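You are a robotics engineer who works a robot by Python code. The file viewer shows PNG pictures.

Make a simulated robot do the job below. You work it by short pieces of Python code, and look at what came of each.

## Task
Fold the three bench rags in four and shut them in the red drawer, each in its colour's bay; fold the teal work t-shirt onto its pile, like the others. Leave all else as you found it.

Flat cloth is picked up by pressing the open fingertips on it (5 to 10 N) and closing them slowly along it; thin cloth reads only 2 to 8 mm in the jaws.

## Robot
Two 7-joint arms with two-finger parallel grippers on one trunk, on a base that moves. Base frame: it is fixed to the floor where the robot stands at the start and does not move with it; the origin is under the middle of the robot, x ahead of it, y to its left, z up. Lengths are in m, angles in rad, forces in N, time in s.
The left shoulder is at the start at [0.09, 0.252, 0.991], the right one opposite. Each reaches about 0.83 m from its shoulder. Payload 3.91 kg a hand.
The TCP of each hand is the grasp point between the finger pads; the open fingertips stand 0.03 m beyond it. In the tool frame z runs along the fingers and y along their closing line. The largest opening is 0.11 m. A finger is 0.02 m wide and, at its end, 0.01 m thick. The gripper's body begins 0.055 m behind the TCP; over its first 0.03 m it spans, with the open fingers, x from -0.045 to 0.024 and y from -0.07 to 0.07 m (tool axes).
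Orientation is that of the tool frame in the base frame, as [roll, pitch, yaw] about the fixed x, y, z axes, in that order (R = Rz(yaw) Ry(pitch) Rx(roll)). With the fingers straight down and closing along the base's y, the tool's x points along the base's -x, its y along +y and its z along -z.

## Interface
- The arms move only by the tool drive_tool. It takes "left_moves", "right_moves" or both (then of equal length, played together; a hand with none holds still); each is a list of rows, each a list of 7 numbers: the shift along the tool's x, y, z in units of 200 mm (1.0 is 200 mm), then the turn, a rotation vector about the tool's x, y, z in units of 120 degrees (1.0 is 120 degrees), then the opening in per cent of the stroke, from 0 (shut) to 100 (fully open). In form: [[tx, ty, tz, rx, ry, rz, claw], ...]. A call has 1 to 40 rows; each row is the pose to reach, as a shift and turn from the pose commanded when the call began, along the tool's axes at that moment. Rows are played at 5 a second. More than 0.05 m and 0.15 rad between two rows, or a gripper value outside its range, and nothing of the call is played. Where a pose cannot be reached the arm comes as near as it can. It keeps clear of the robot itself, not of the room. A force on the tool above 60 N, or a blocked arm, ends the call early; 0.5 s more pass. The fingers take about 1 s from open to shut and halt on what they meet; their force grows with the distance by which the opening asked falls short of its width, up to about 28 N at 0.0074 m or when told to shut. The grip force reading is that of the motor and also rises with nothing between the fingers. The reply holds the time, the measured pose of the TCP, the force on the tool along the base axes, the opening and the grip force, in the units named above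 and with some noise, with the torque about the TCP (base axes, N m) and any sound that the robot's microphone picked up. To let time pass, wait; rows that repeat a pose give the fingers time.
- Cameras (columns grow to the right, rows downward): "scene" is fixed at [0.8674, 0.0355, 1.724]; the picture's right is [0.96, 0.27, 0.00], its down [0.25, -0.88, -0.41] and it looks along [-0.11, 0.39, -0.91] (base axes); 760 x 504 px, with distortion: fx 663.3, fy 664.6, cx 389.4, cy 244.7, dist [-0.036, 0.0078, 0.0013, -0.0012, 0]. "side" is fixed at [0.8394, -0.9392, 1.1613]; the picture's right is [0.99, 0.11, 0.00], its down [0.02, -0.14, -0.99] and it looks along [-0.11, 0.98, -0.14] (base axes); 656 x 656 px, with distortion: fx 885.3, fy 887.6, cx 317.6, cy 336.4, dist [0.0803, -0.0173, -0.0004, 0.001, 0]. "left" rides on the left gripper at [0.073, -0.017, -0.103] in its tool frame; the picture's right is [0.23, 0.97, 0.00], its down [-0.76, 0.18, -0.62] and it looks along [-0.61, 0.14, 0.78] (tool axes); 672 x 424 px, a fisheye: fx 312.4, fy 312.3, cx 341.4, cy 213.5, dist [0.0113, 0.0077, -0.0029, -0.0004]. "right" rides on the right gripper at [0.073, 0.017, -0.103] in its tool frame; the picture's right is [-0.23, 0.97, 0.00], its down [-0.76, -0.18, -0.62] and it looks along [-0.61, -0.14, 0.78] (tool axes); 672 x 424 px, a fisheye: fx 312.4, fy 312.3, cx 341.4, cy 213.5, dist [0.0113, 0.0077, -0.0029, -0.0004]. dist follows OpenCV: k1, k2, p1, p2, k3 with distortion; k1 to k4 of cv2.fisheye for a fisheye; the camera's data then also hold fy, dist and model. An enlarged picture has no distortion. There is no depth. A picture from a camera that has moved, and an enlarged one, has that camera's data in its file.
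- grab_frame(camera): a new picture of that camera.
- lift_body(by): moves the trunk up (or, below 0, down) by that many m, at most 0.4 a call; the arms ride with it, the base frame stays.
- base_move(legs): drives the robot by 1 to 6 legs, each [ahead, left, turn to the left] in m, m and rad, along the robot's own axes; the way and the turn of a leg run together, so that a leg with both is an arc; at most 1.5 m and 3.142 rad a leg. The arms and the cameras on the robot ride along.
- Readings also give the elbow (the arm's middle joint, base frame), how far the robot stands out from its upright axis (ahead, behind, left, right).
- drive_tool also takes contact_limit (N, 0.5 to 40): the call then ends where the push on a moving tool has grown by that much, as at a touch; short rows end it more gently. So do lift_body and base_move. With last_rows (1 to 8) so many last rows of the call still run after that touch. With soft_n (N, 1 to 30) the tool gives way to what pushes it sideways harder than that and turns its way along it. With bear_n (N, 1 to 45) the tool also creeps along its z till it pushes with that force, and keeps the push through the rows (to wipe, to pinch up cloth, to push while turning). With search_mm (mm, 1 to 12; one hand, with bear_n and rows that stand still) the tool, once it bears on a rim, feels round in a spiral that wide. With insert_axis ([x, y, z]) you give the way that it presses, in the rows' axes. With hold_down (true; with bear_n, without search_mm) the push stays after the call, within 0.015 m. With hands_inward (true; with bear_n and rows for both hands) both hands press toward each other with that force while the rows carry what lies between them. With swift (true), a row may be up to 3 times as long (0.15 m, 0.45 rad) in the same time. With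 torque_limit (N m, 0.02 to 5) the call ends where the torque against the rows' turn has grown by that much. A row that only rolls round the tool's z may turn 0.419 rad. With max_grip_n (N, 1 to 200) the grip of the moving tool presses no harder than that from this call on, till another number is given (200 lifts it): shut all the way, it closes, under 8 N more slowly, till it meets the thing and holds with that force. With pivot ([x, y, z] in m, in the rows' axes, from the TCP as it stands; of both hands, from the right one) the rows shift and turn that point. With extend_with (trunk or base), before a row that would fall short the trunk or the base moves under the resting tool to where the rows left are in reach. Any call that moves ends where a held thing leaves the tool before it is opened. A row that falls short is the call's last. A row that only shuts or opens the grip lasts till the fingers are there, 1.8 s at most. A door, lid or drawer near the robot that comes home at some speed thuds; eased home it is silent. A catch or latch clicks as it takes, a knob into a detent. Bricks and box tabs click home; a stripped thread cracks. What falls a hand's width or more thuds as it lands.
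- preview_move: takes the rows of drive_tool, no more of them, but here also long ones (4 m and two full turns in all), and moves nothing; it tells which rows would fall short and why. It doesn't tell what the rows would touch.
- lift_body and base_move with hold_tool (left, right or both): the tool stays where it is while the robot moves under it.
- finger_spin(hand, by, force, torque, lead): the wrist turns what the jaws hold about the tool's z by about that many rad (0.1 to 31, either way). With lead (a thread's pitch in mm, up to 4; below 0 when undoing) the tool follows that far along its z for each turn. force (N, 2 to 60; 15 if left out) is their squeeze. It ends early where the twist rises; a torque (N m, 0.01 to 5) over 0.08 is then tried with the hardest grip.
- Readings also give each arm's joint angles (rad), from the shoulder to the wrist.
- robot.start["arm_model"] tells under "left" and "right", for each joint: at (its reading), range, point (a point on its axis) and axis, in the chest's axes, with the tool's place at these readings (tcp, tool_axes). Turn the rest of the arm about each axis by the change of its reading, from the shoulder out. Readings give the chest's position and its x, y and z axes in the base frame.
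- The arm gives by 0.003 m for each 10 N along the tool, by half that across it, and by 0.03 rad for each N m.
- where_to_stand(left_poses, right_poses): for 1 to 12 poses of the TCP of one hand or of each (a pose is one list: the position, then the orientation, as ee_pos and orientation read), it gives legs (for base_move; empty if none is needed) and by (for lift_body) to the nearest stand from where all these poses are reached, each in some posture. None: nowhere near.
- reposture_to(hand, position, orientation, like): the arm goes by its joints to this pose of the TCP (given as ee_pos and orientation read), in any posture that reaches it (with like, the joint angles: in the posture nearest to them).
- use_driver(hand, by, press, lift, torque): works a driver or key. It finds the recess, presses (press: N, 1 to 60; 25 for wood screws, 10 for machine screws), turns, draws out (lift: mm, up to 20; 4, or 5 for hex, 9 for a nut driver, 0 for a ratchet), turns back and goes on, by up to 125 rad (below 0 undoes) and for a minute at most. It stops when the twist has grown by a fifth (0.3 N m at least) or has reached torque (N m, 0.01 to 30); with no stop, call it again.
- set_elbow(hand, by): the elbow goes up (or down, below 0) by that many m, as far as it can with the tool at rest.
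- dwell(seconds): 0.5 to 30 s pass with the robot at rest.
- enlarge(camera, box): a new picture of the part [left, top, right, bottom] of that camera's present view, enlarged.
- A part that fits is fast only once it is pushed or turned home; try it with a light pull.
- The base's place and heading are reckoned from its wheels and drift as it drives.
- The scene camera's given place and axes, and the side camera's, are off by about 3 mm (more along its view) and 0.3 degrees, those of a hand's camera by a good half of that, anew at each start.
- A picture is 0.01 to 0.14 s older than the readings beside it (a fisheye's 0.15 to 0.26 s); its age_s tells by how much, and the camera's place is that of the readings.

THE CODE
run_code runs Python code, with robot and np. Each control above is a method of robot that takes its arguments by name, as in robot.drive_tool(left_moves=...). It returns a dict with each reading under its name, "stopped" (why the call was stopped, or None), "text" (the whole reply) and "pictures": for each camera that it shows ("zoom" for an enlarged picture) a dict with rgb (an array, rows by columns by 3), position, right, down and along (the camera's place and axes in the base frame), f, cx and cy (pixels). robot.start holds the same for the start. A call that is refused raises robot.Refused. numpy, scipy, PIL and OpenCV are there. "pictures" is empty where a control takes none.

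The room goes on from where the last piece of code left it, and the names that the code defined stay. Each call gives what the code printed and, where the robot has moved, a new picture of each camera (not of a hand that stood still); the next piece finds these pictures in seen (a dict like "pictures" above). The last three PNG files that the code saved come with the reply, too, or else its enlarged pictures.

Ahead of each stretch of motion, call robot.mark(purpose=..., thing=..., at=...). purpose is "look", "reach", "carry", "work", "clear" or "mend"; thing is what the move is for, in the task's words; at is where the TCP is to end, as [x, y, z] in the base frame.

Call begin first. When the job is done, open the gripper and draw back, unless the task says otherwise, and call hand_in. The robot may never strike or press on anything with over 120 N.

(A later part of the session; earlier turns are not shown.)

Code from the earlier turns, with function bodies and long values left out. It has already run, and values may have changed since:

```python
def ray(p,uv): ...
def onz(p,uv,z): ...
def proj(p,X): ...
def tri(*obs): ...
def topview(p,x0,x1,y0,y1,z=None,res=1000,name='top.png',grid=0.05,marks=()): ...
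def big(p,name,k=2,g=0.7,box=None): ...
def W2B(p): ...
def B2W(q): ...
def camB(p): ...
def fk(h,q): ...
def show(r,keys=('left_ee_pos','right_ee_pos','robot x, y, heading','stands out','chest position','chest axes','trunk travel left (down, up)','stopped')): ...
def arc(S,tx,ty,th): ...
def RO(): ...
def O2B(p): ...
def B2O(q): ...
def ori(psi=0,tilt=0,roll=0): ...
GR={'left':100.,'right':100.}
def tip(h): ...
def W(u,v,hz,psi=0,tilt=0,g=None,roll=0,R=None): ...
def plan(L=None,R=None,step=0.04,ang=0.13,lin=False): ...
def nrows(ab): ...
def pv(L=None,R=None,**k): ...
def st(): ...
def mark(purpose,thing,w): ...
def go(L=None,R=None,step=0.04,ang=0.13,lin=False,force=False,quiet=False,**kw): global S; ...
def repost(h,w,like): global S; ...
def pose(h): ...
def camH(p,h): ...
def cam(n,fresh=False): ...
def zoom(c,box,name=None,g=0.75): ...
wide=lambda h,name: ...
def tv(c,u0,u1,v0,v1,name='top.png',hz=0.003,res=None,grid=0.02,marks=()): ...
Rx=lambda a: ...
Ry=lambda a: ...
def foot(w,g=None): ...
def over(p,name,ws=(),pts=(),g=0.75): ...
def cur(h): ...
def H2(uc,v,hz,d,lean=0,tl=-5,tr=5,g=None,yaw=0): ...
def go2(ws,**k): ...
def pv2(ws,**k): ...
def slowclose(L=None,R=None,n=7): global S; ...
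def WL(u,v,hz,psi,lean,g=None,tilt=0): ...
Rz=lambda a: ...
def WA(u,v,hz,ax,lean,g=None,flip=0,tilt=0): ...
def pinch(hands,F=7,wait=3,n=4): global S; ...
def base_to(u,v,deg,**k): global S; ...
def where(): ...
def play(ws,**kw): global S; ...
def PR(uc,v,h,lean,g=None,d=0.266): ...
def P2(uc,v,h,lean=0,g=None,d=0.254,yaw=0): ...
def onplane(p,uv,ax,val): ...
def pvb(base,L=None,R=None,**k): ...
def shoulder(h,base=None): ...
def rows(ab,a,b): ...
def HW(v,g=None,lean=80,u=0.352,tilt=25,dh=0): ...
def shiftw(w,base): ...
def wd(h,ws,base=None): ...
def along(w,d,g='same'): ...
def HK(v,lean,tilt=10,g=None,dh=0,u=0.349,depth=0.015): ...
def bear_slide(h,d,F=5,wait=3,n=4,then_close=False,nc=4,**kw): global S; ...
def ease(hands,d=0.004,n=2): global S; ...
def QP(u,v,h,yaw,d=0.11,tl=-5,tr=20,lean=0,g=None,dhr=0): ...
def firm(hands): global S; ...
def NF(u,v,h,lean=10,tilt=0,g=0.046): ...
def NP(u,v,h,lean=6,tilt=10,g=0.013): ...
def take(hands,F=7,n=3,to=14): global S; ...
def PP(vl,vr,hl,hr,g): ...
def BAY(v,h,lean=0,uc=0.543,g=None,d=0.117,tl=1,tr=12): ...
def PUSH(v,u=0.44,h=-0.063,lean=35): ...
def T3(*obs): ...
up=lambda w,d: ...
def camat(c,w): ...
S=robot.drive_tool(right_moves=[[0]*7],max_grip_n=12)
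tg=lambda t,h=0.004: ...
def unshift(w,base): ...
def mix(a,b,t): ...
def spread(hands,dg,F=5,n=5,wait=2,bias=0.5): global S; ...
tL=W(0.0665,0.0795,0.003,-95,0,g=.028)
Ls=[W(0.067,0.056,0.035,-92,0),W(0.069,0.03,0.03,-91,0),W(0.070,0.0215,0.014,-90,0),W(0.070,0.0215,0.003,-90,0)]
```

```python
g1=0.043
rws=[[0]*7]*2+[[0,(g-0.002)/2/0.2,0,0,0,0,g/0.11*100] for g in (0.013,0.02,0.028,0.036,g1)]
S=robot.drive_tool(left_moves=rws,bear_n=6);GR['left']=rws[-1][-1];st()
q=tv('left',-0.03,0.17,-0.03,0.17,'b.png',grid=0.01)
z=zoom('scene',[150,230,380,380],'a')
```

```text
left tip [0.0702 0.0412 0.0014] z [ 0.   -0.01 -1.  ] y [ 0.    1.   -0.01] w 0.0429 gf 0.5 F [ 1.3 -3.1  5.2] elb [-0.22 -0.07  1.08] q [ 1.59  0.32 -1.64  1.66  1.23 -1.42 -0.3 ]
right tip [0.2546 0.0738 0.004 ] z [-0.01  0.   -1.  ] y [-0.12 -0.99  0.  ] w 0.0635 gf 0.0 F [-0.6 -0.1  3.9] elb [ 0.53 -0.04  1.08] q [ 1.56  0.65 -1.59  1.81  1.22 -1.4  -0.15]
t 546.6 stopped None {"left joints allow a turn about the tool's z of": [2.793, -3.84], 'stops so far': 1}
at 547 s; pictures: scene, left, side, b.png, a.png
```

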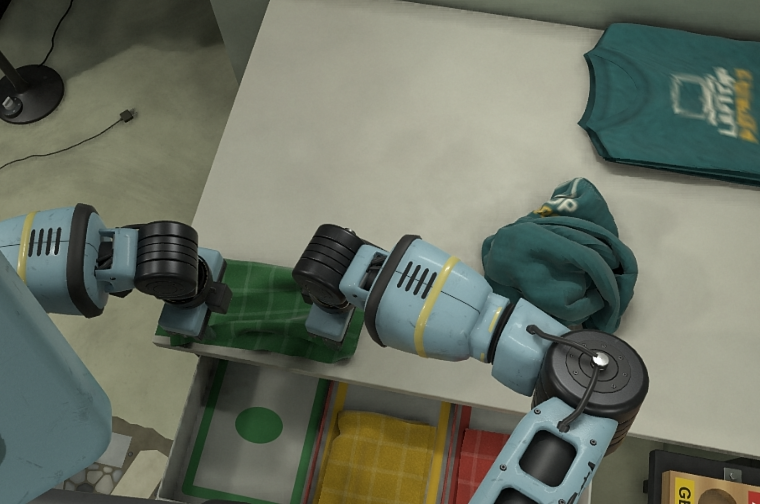

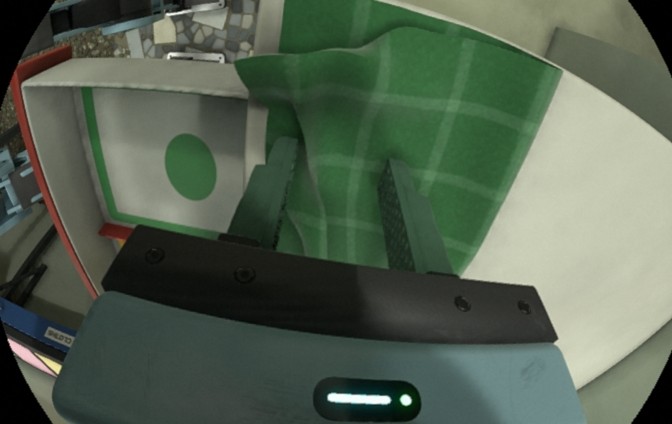

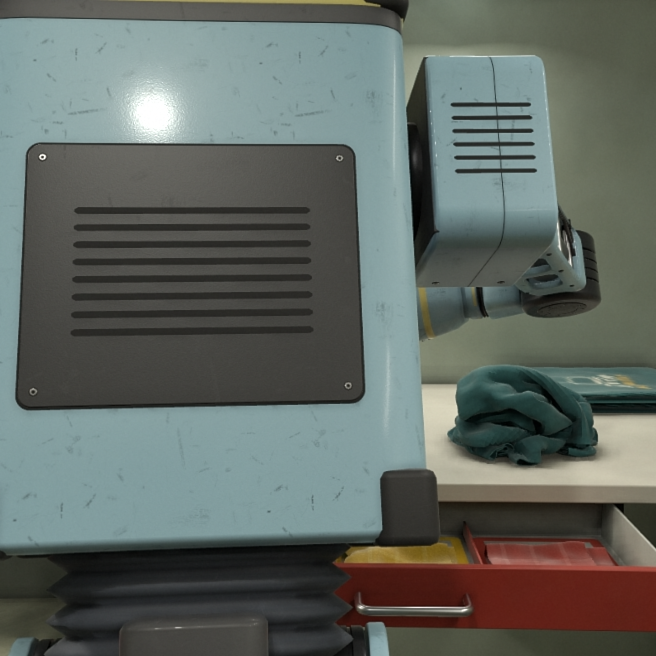

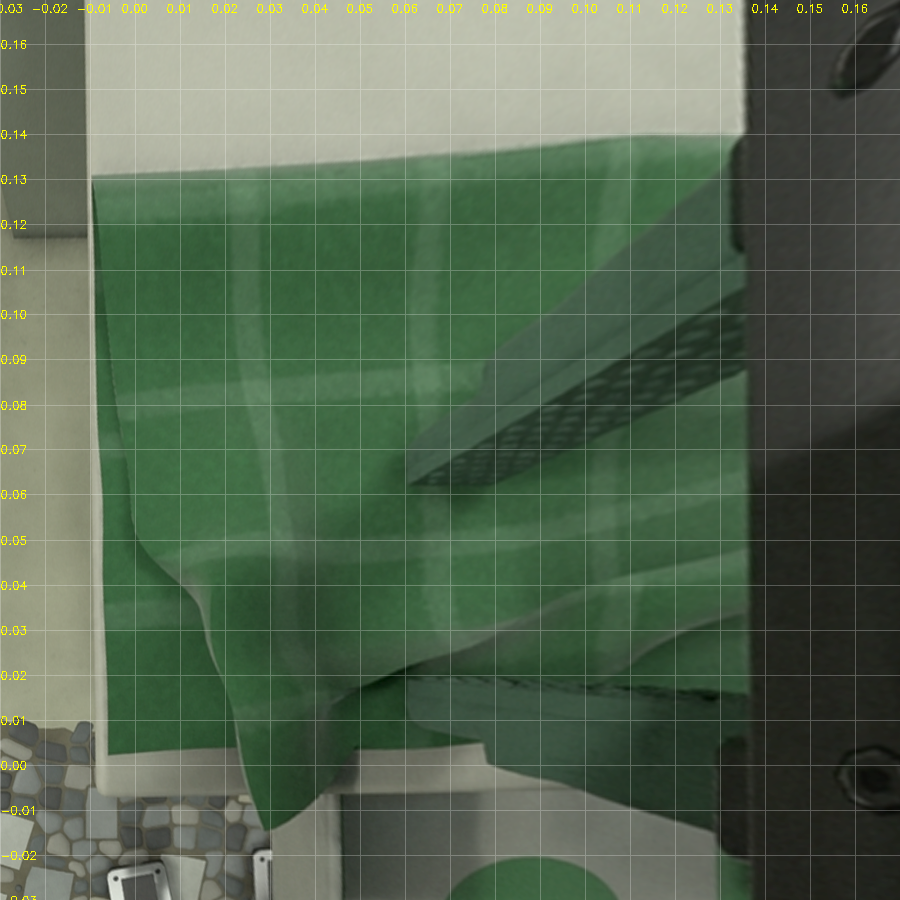

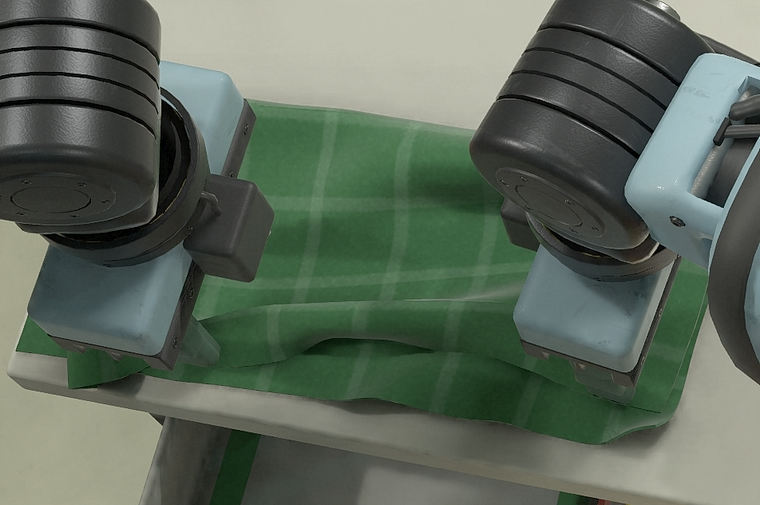

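```python
def vecB(x): return O2B(np.array(x,float))-O2B(np.zeros(3))
def tq(h): return np.round(vecB(S[h+'_torque']),3),np.round(vecB(S[h+'_wrist_force']),1)
print(tq('left'),tq('right'))
g=GR['left']
# tool x = +u for psi -90?  far finger lower = rotation about u by a negative angle
ax=pose('left')[1].T@np.array([1,0,0.]);print(ax)
rv=ax*(-1.5)/120
S=robot.drive_tool(left_moves=[[0,0.0008/0.2,0,*rv,g]]*3,bear_n=6);st();print(tq('left'))
```

```text
(array([ 0.194,  0.199, -0.02 ]), array([ 1.3, -3.1,  5.2])) (array([0.067, 0.143, 0.08 ]), array([-0.6, -0.1,  3.9]))
[-1.      0.0027  0.004 ]
left tip [0.0704 0.0423 0.0015] z [ 0.   -0.03 -1.  ] y [ 0.    1.   -0.03] w 0.0426 gf 0.1 F [ 0.5 -3.4  6.1] elb [-0.22 -0.07  1.07] q [ 1.59  0.31 -1.64  1.63  1.25 -1.43 -0.32]
right tip [0.2547 0.0738 0.004 ] z [-0.  0. -1.] y [-0.12 -0.99  0.  ] w 0.0635 gf 0.1 F [-0.5 -0.   3.9] elb [ 0.53 -0.04  1.08] q [ 1.56  0.65 -1.59  1.81  1.22 -1.4  -0.15]
t 547.4 stopped None {'left_mean force': [1.02, -3.12, 5.93], 'right_mean force': [-0.44, -0.3, 3.93], "left joints allow a turn about the tool's z of": [2.618, -3.665], 'stops so far': 1}
(array([0.378, 0.137, 0.   ]), array([ 0.5, -3.4,  6.1]))
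at 547 s; pictures: scene, side
```

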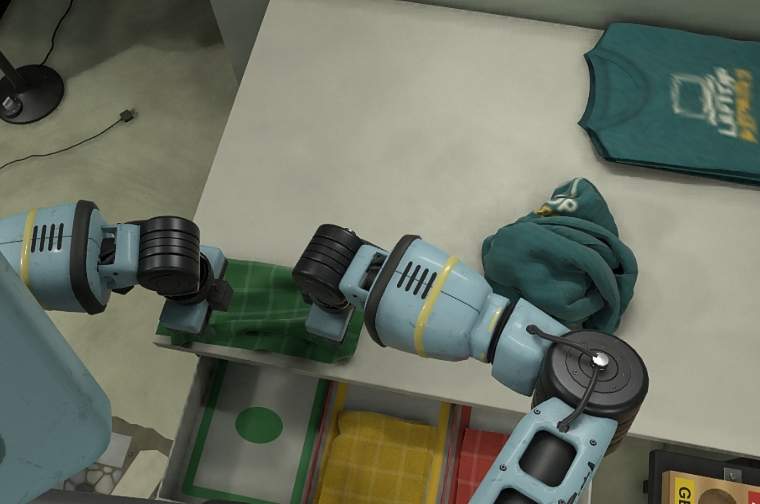

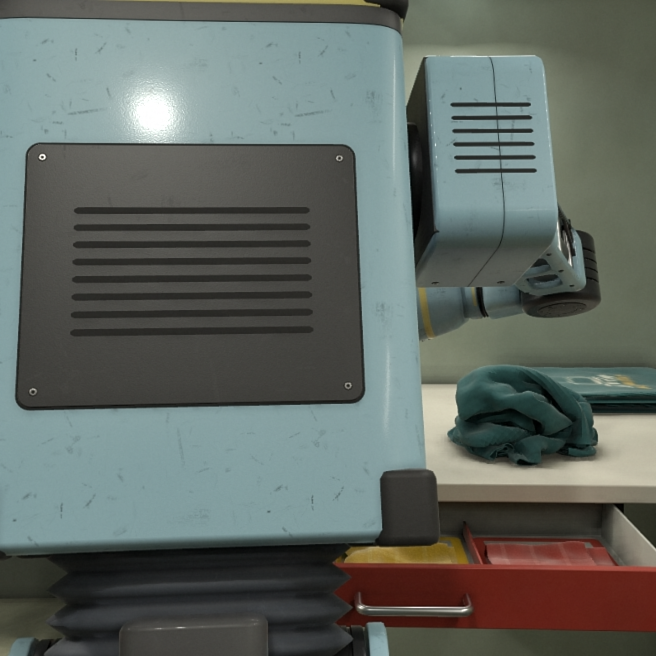

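```python
g0=0.043;rv=ax*(0.65)/120
rws=[[0,-0.0003/0.2,0,*rv,g0/0.11*100]]*3+[[0,((g-g0)/2-0.0003)/0.2,0,*rv,g/0.11*100] for g in (0.051,0.059,0.067,0.074)]
S=robot.drive_tool(left_moves=rws,bear_n=10);GR['left']=rws[-1][-1];st();print(tq('left'))
q=tv('left',-0.03,0.17,-0.03,0.17,'b.png',grid=0.01)
z=zoom('scene',[150,230,380,380],'a')
```

```text
left tip [0.0706 0.0564 0.0013] z [ 0.01 -0.02 -1.  ] y [ 0.    1.   -0.02] w 0.0728 gf 0.0 F [ 1.3 -4.4 10.3] elb [-0.22 -0.07  1.07] q [ 1.59  0.3  -1.63  1.58  1.25 -1.42 -0.36]
right tip [0.2547 0.0737 0.004 ] z [-0.01  0.   -1.  ] y [-0.12 -0.99  0.  ] w 0.0635 gf 0.2 F [-0.8  0.1  3.9] elb [ 0.53 -0.04  1.08] q [ 1.56  0.65 -1.59  1.81  1.22 -1.4  -0.15]
t 549.2 stopped None {"left joints allow a turn about the tool's z of": [2.618, -3.84], 'stops so far': 1}
(array([0.301, 0.166, 0.   ]), array([ 1.3, -4.4, 10.3]))
at 549 s; pictures: scene, left, side, b.png, a.png
```

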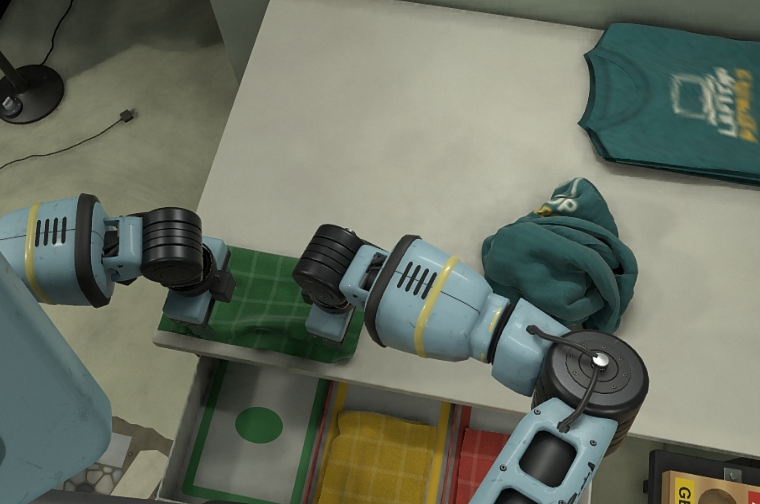

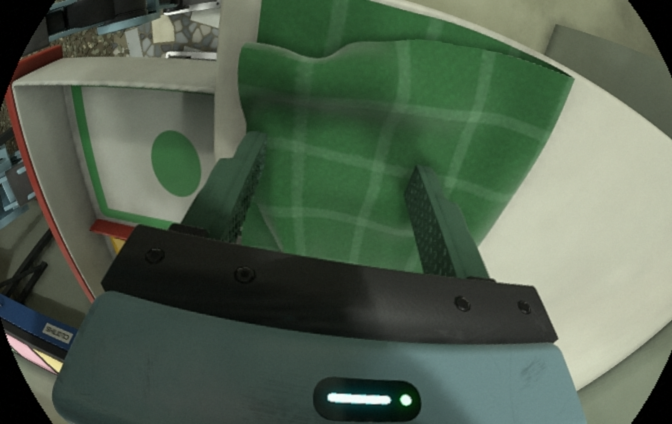

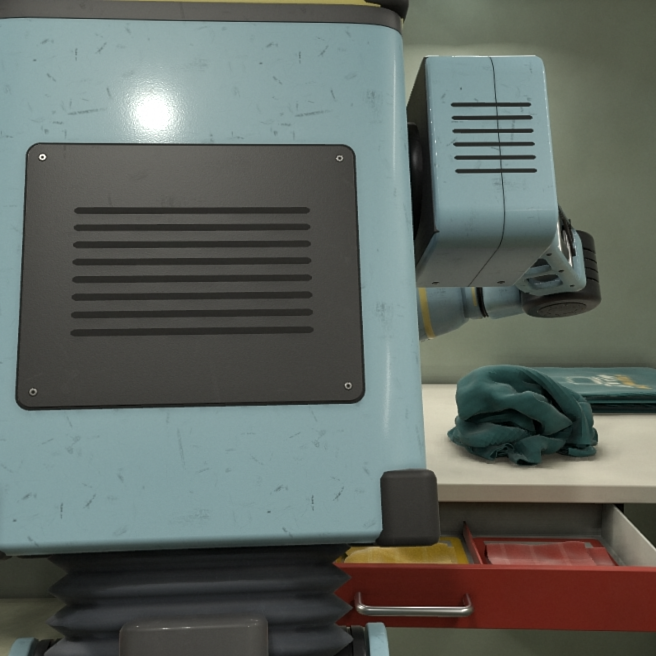

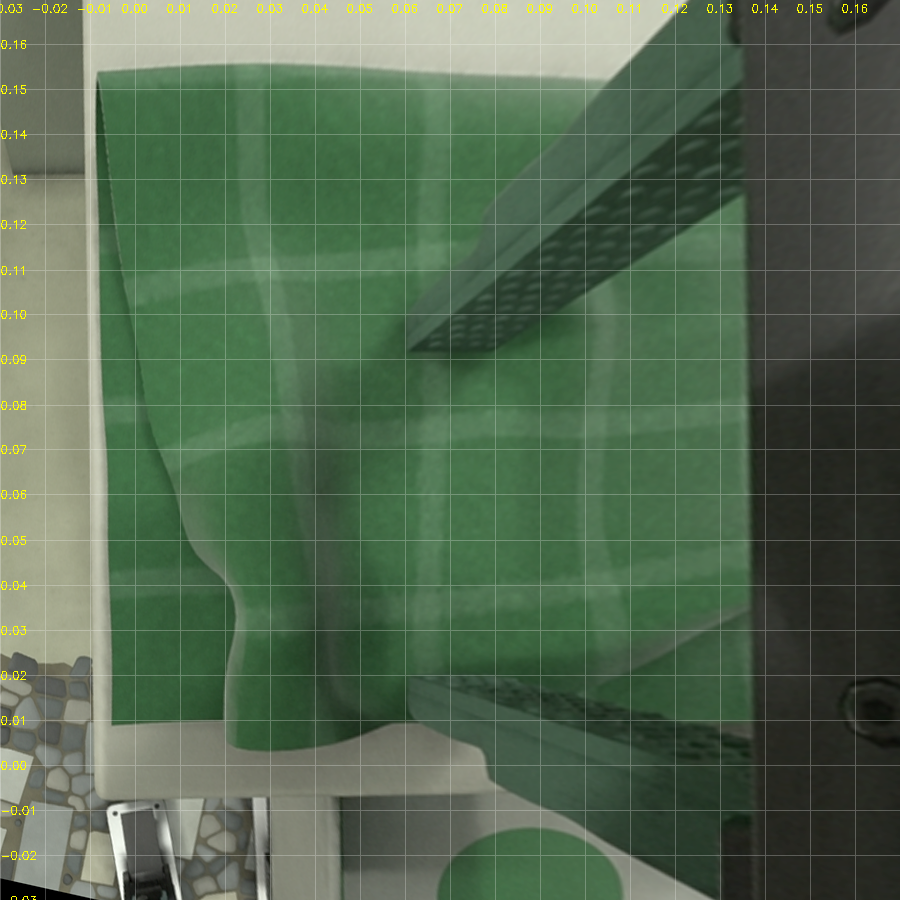

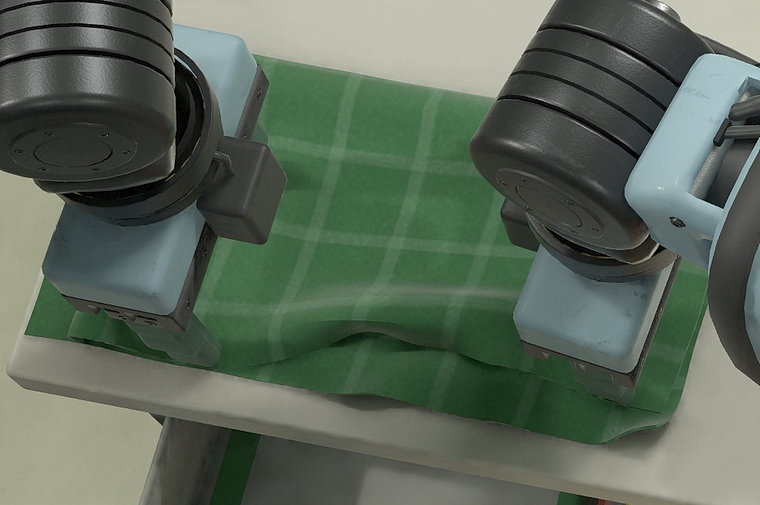

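```python
tR=WL(.143,.026,.0045,0,14,g=.044);tL=W(0.142,0.146,0.003,-180,0,g=.044)
Ls=[W(0.0706,0.058,0.025,-90,0,g=.072),W(0.085,0.115,0.05,-125,0,g=.056),W(0.125,0.146,0.048,-162,0,g=.044),along(tL,-0.032)]
Rs=[W(0.2547,0.073,0.027,83,0,g=.063),WL(0.245,0.04,0.052,58,5,g=.054),WL(0.19,0.02,0.05,24,11,g=.044),along(tR,-0.03)]
mark('reach','green rag',tR)
go(L=Ls,R=Rs,step=0.035)
q=tv('right',-0.03,0.31,-0.07,0.27,'a.png')
q=tv('left',-0.03,0.31,-0.07,0.27,'b.png')
z=zoom('right',[200,40,480,220],'c')
```

```text
left tip [0.1404 0.1478 0.0304] z [-0.01 -0.01 -1.  ] y [ 1.    0.   -0.01] w 0.0438 gf 0.0 F [ 1.6 -3.1  1.7] elb [-0.1  -0.04  1.11] q [ 1.71 -0.05 -1.65  1.01  1.4  -1.4  -2.16]
right tip [0.1438 0.0186 0.0307] z [ 0.    0.23 -0.97] y [-1.  0. -0.] w 0.0455 gf 0.0 F [-0.5  0.2 -0.8] elb [ 0.45 -0.03  1.02] q [ 1.4   0.36 -1.47  1.99  0.83 -1.7   1.64]
t 552.7 stopped None {"left joints allow a turn about the tool's z of": [0.698, -5.236], "right joints allow a turn about the tool's z of": [1.745, -5.236], 'stops so far': 1}
at 553 s; pictures: scene, right, left, side, a.png, b.png, c.png
```

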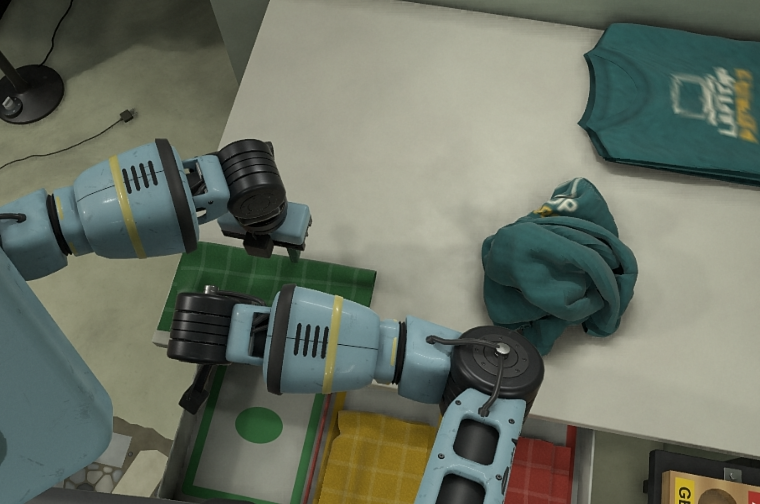

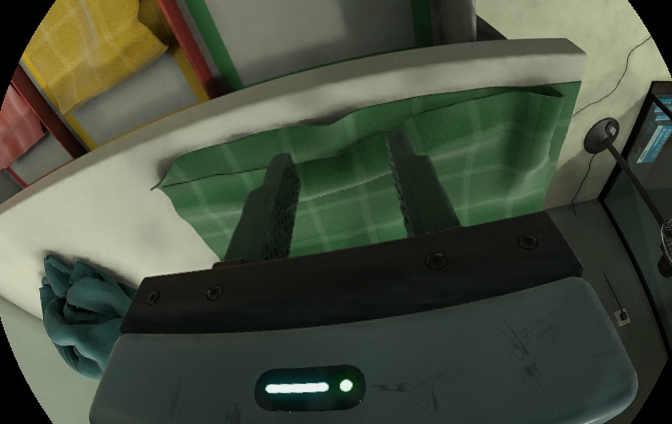

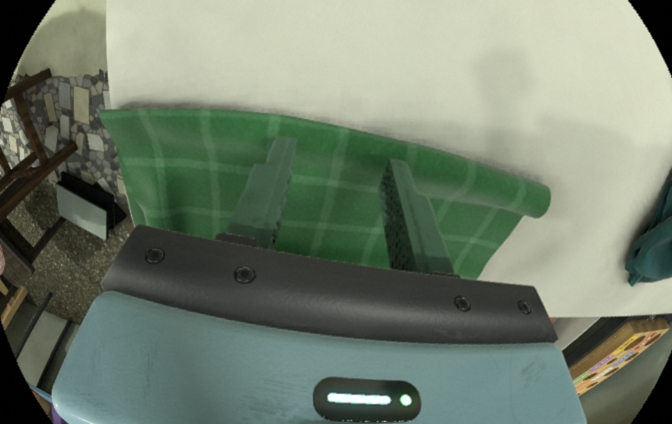

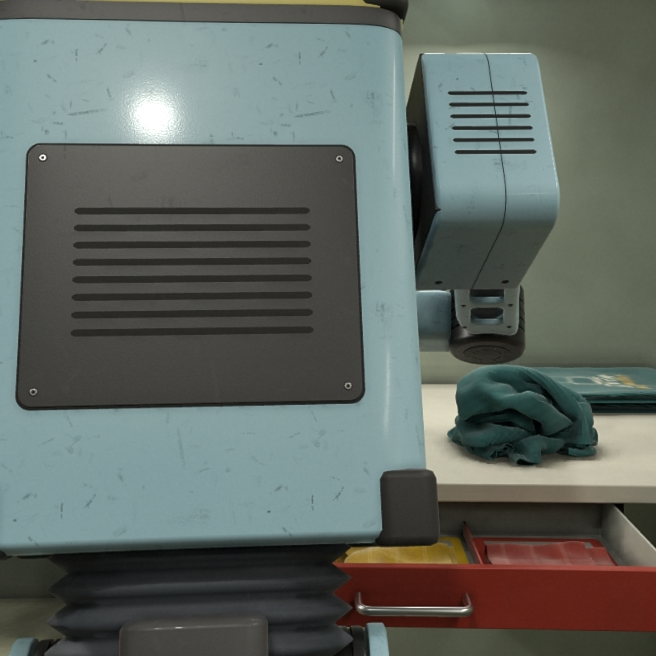

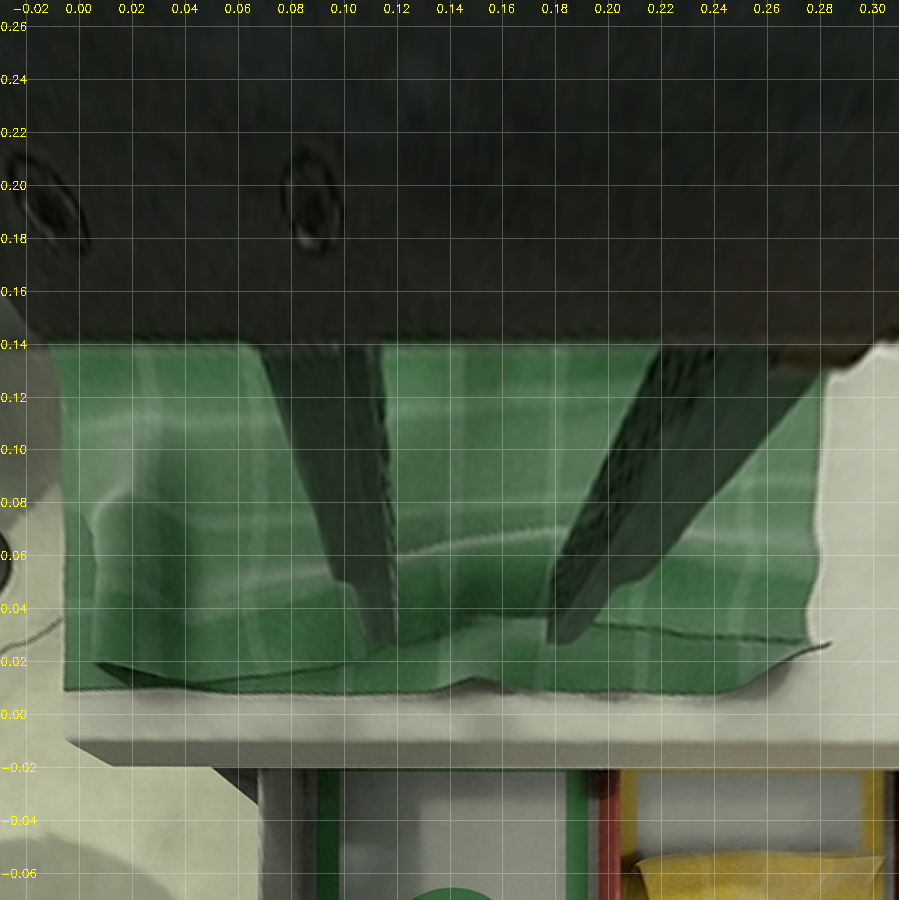

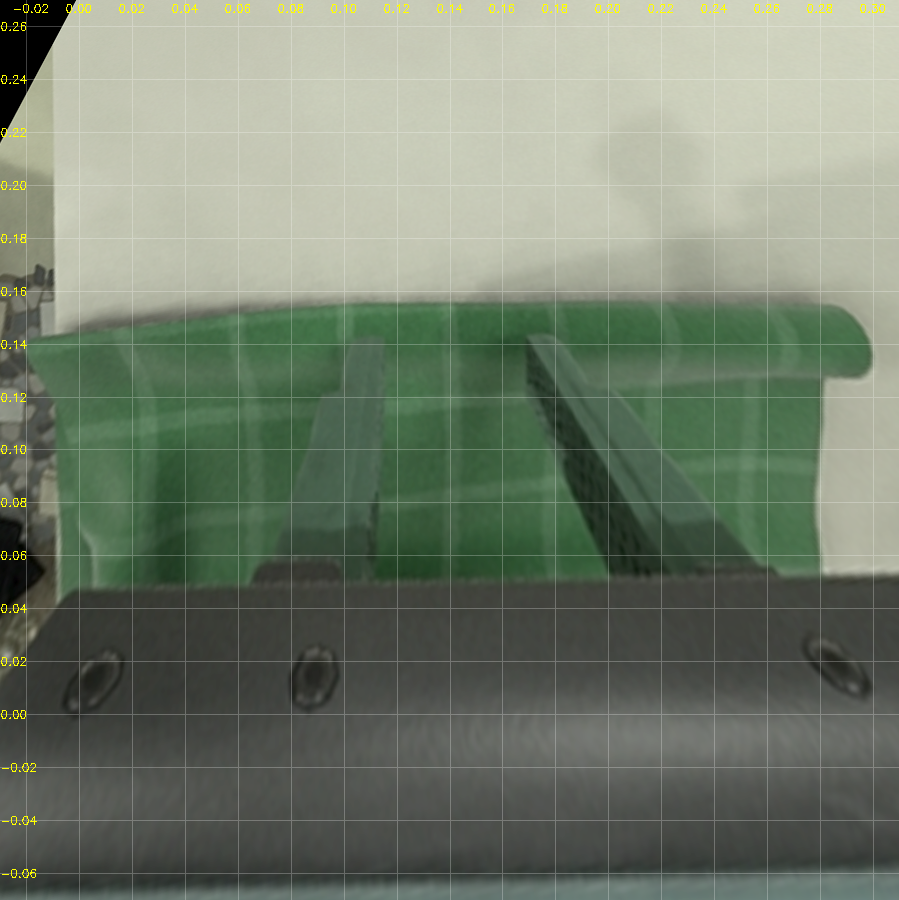

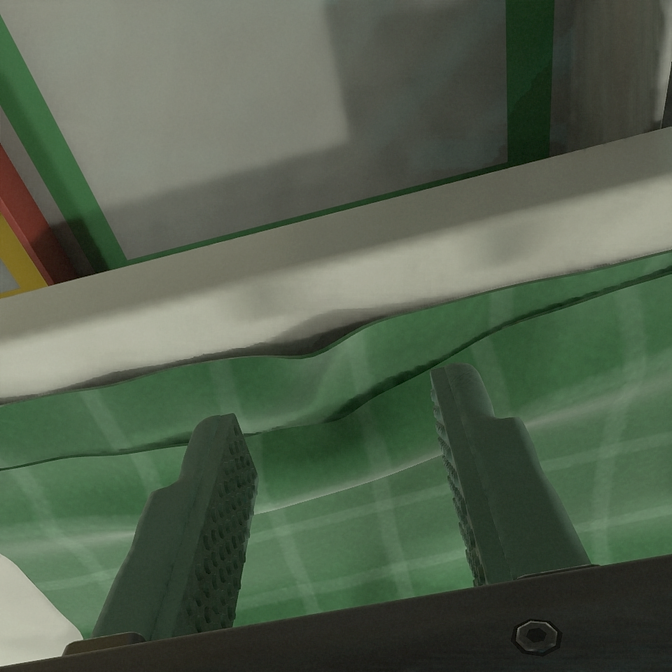

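```python
tR=WL(.136,.0225,.0045,0,14,g=.044);tL=W(0.134,0.149,0.003,-180,0,g=.044)
mark('reach','green rag',tR)
go(L=[along(tL,-0.017),tL],R=[along(tR,-0.015),tR],quiet=True,step=0.02)
print(tq('left'),tq('right'))
take(['left','right'],F=10)
print(firm(['left','right']))
z=zoom('right',[200,50,470,220],'a')
z=zoom('left',[200,50,470,220],'b')
q=tv('scene',-0.04,0.36,-0.1,0.3,'c.png')
```

```text
(array([ 0.464,  0.177, -0.01 ]), array([ 1.3, -3.4,  2.2])) (array([0.161, 0.082, 0.15 ]), array([-0.9, -0.1,  1.3]))
pressed [('left', 0.0009, 11.0, 0.0157), ('right', 0.005, 9.5, 0.0145)] 555.5
left tip [0.1351 0.1483 0.0012] z [ 0.01  0.01 -1.  ] y [1.   0.   0.01] w 0.0026 gf 2.7 F [ 2.3 -3.1  4.1] elb [-0.11 -0.05  1.09] q [ 1.66 -0.04 -1.66  0.98  1.37 -1.35 -2.18]
right tip [0.1359 0.0234 0.0049] z [ 0.    0.25 -0.97] y [-1.   -0.01 -0.  ] w 0.0026 gf 28.2 F [-0.1  0.   3.2] elb [ 0.44 -0.04  1.01] q [ 1.36  0.34 -1.5   1.92  0.77 -1.65  1.62]
t 556.5 stopped None {"left joints allow a turn about the tool's z of": [0.698, -5.585], "right joints allow a turn about the tool's z of": [2.269, -5.236], 'stops so far': 1}
shut [('left', 0.0023, 6.2)] 562.2
False
at 562 s; pictures: scene, right, left, side, a.png, b.png, c.png
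```

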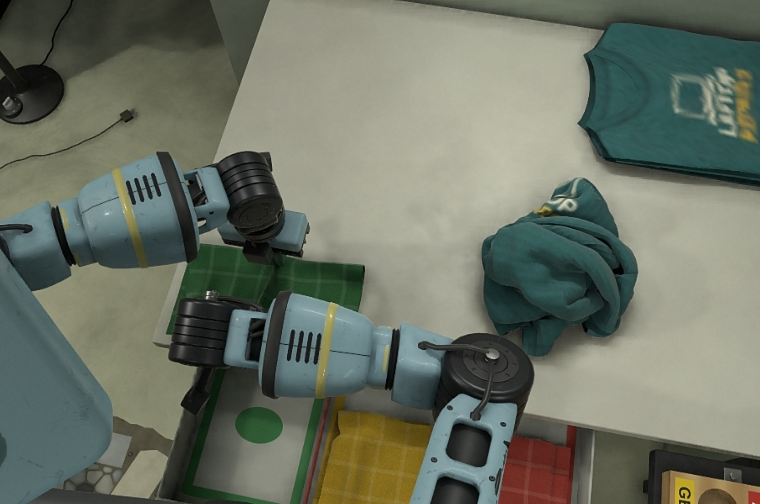

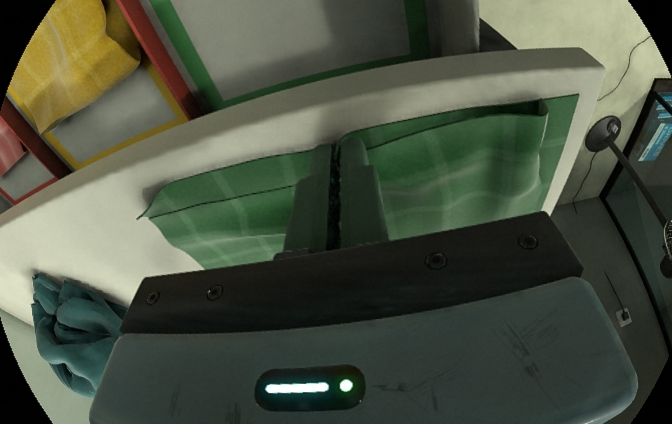

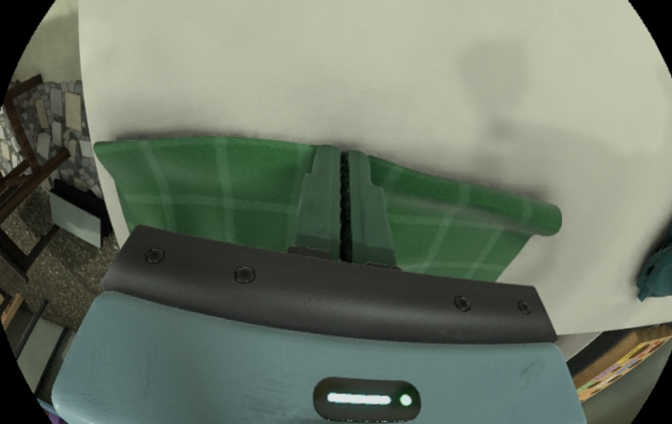

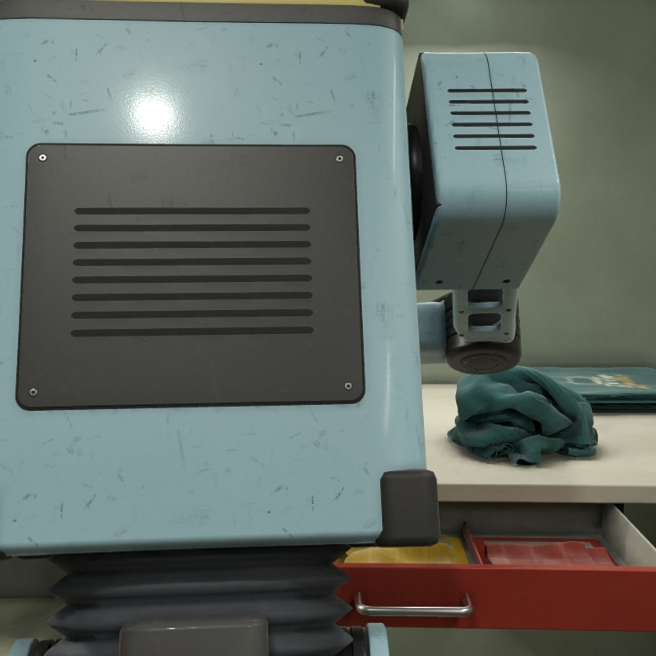

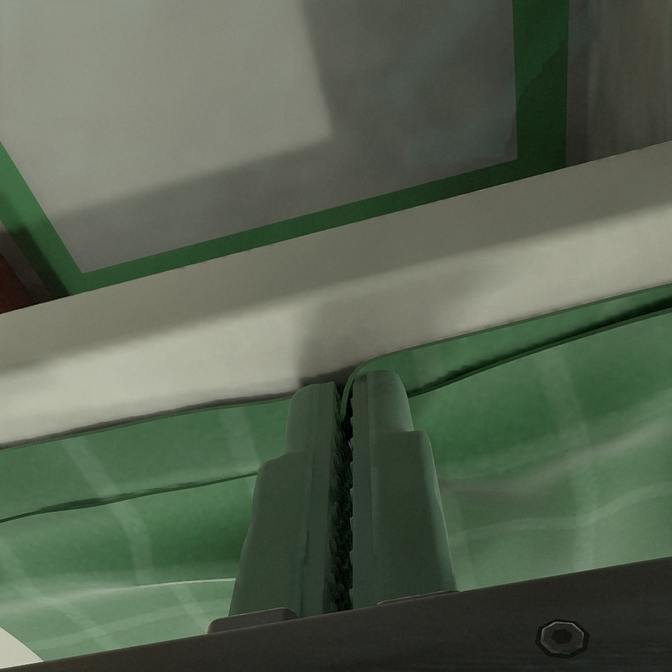

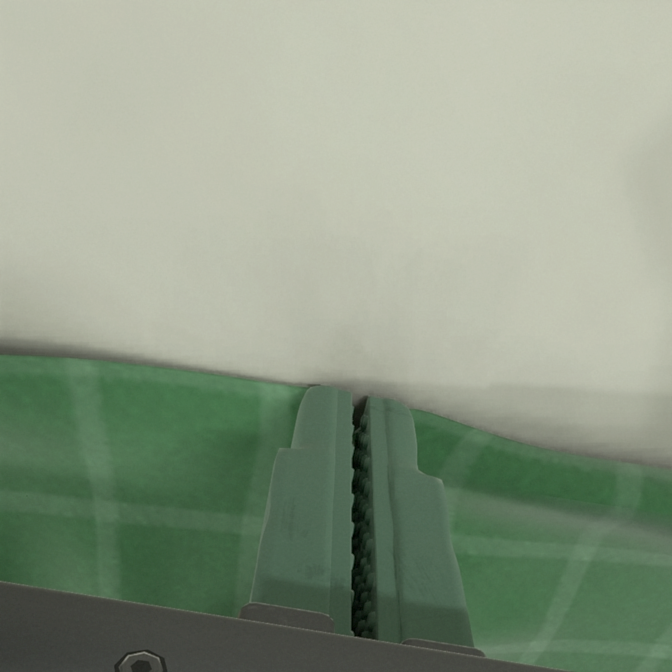

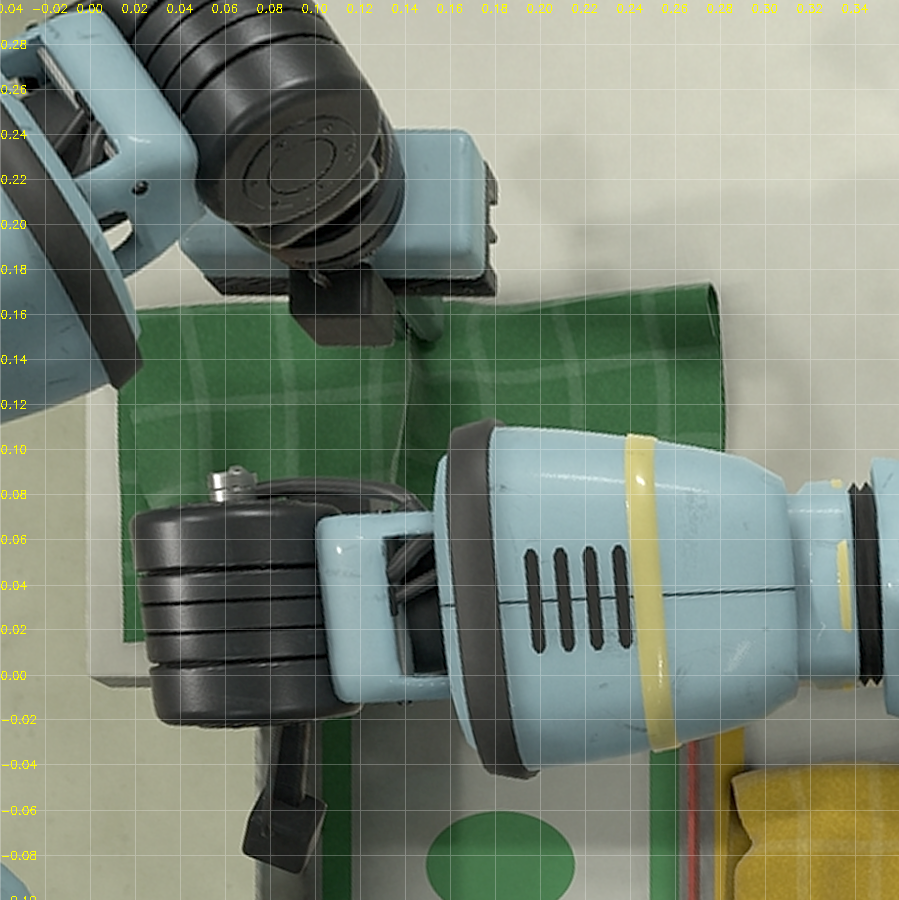

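```python
w=QP(0.135,0.0858,0.02,-90,d=.1245,tl=0,tr=14,dhr=0.003)
mark('work','green rag',w[1])
go2([w],step=0.01)
z=zoom('left',[230,40,470,220],'b')
q=tv('scene',-0.04,0.36,-0.1,0.3,'c.png')
```

```text
left tip [0.1348 0.1476 0.0165] z [ 0. -0. -1.] y [ 1. -0.  0.] w 0.0023 gf 5.4 F [ 1.8 -3.2  1.7] elb [-0.11 -0.04  1.1 ] q [ 1.68 -0.03 -1.64  1.02  1.38 -1.38 -2.17]
right tip [0.1352 0.0234 0.0215] z [ 0.    0.25 -0.97] y [-1.   -0.01 -0.  ] w 0.0026 gf 27.8 F [-0.7  0.1 -1. ] elb [ 0.44 -0.03  1.02] q [ 1.38  0.34 -1.47  1.95  0.79 -1.69  1.62]
t 563.1 stopped None {"left joints allow a turn about the tool's z of": [0.698, -5.236], "right joints allow a turn about the tool's z of": [1.92, -5.236], 'stops so far': 1}
at 563 s; pictures: scene, right, left, side, b.png, c.png
```

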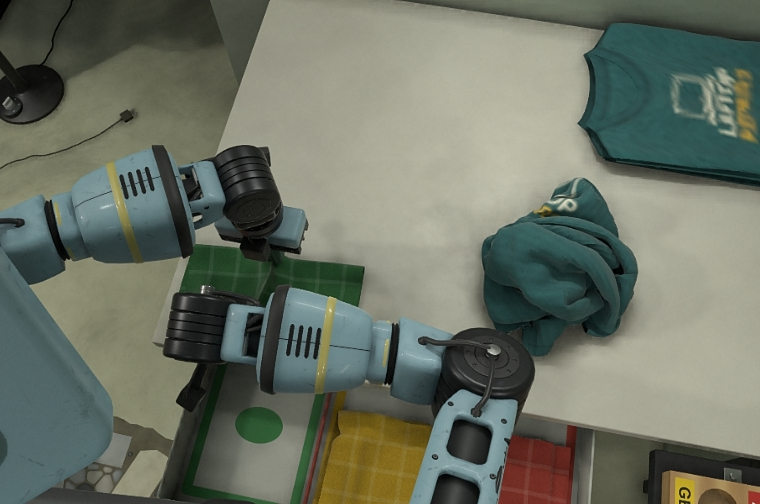

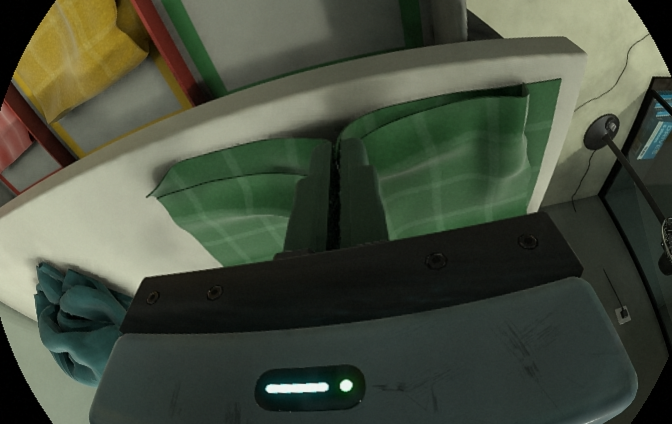

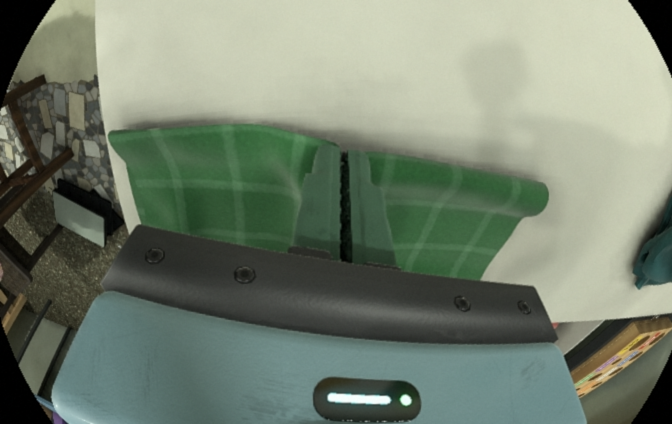

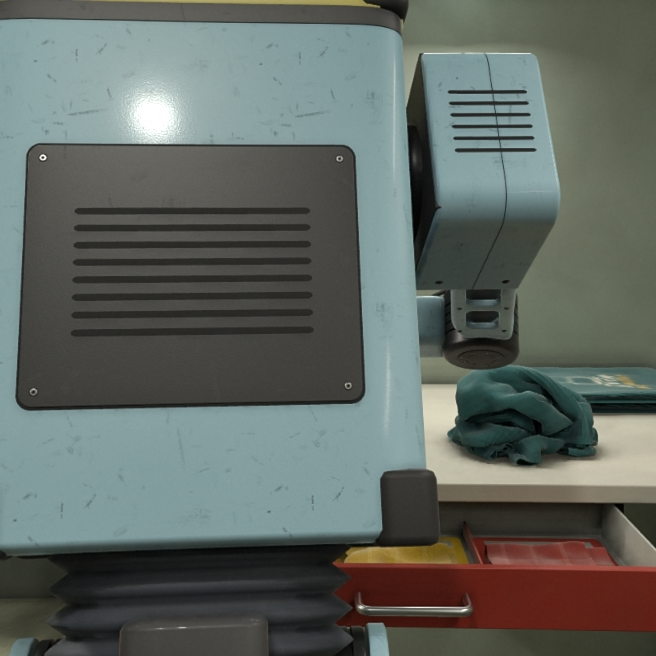

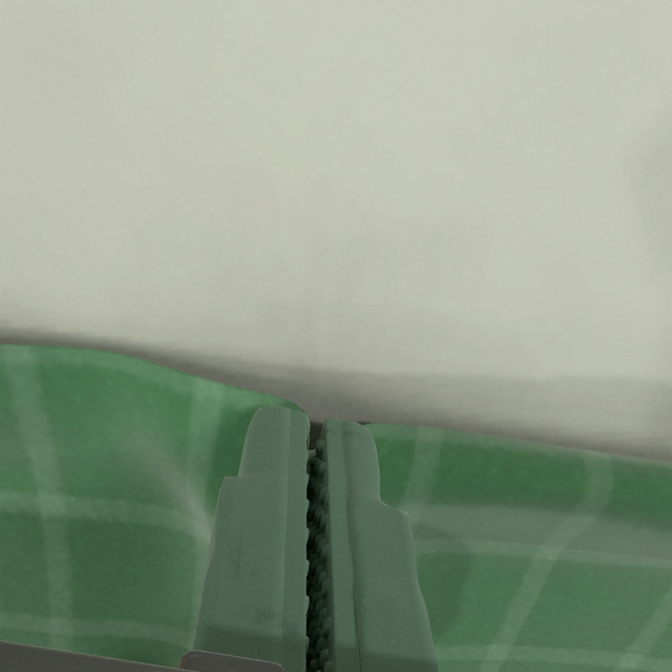

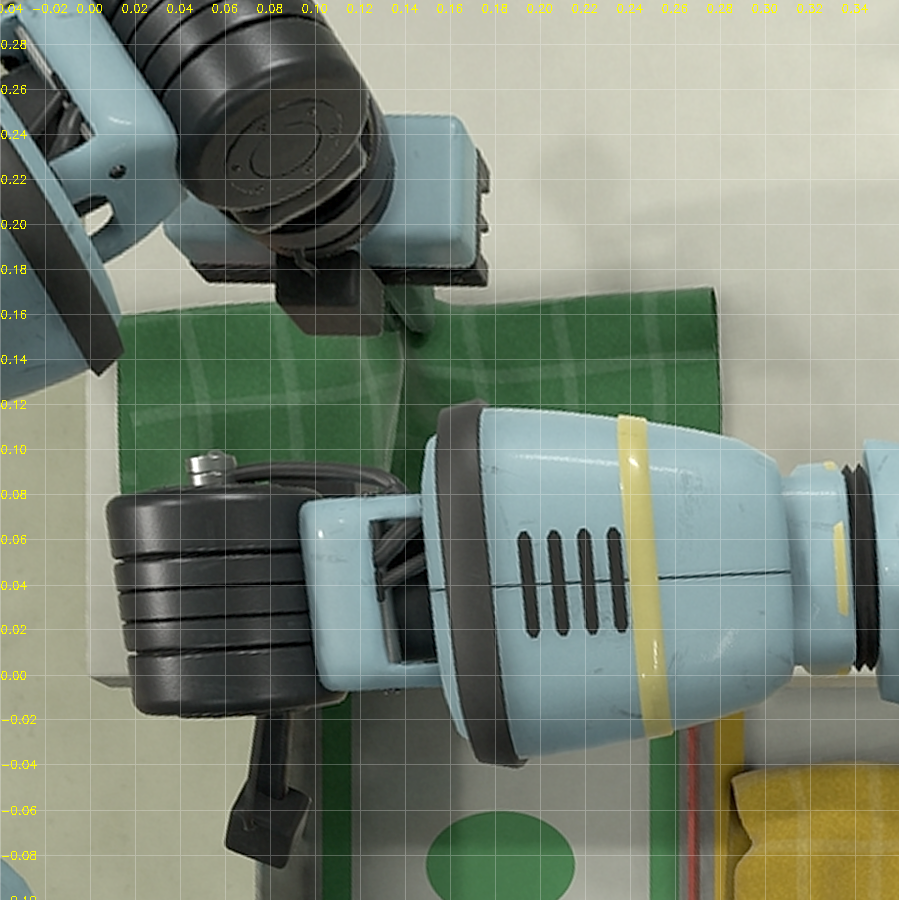

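```python
w=QP(0.137,0.085,0.09,-89,d=.123,tl=0,tr=14,dhr=0.002)
go2([w],step=0.02)
z=zoom('left',[200,20,500,240],'a')
z=zoom('right',[190,20,490,240],'b')
q=tv('scene',-0.04,0.36,-0.1,0.3,'c.png')
```

```text
left tip [0.1371 0.1466 0.0899] z [-0. -0. -1.] y [ 1.    0.01 -0.  ] w 0.0023 gf 5.5 F [ 1.7 -3.5  1.7] elb [-0.12 -0.04  1.13] q [ 1.78  0.   -1.57  1.12  1.43 -1.5  -2.11]
right tip [0.138  0.0233 0.0921] z [-0.    0.24 -0.97] y [-1.   -0.01  0.  ] w 0.0026 gf 27.6 F [-0.6  0.3 -0.7] elb [ 0.44 -0.01  1.06] q [ 1.53  0.35 -1.42  2.04  0.98 -1.77  1.67]
t 564.4 stopped None {"left joints allow a turn about the tool's z of": [0.873, -5.411], "right joints allow a turn about the tool's z of": [1.571, -4.887], 'stops so far': 1}
at 565 s; pictures: scene, right, left, side, a.png, b.png, c.png
```

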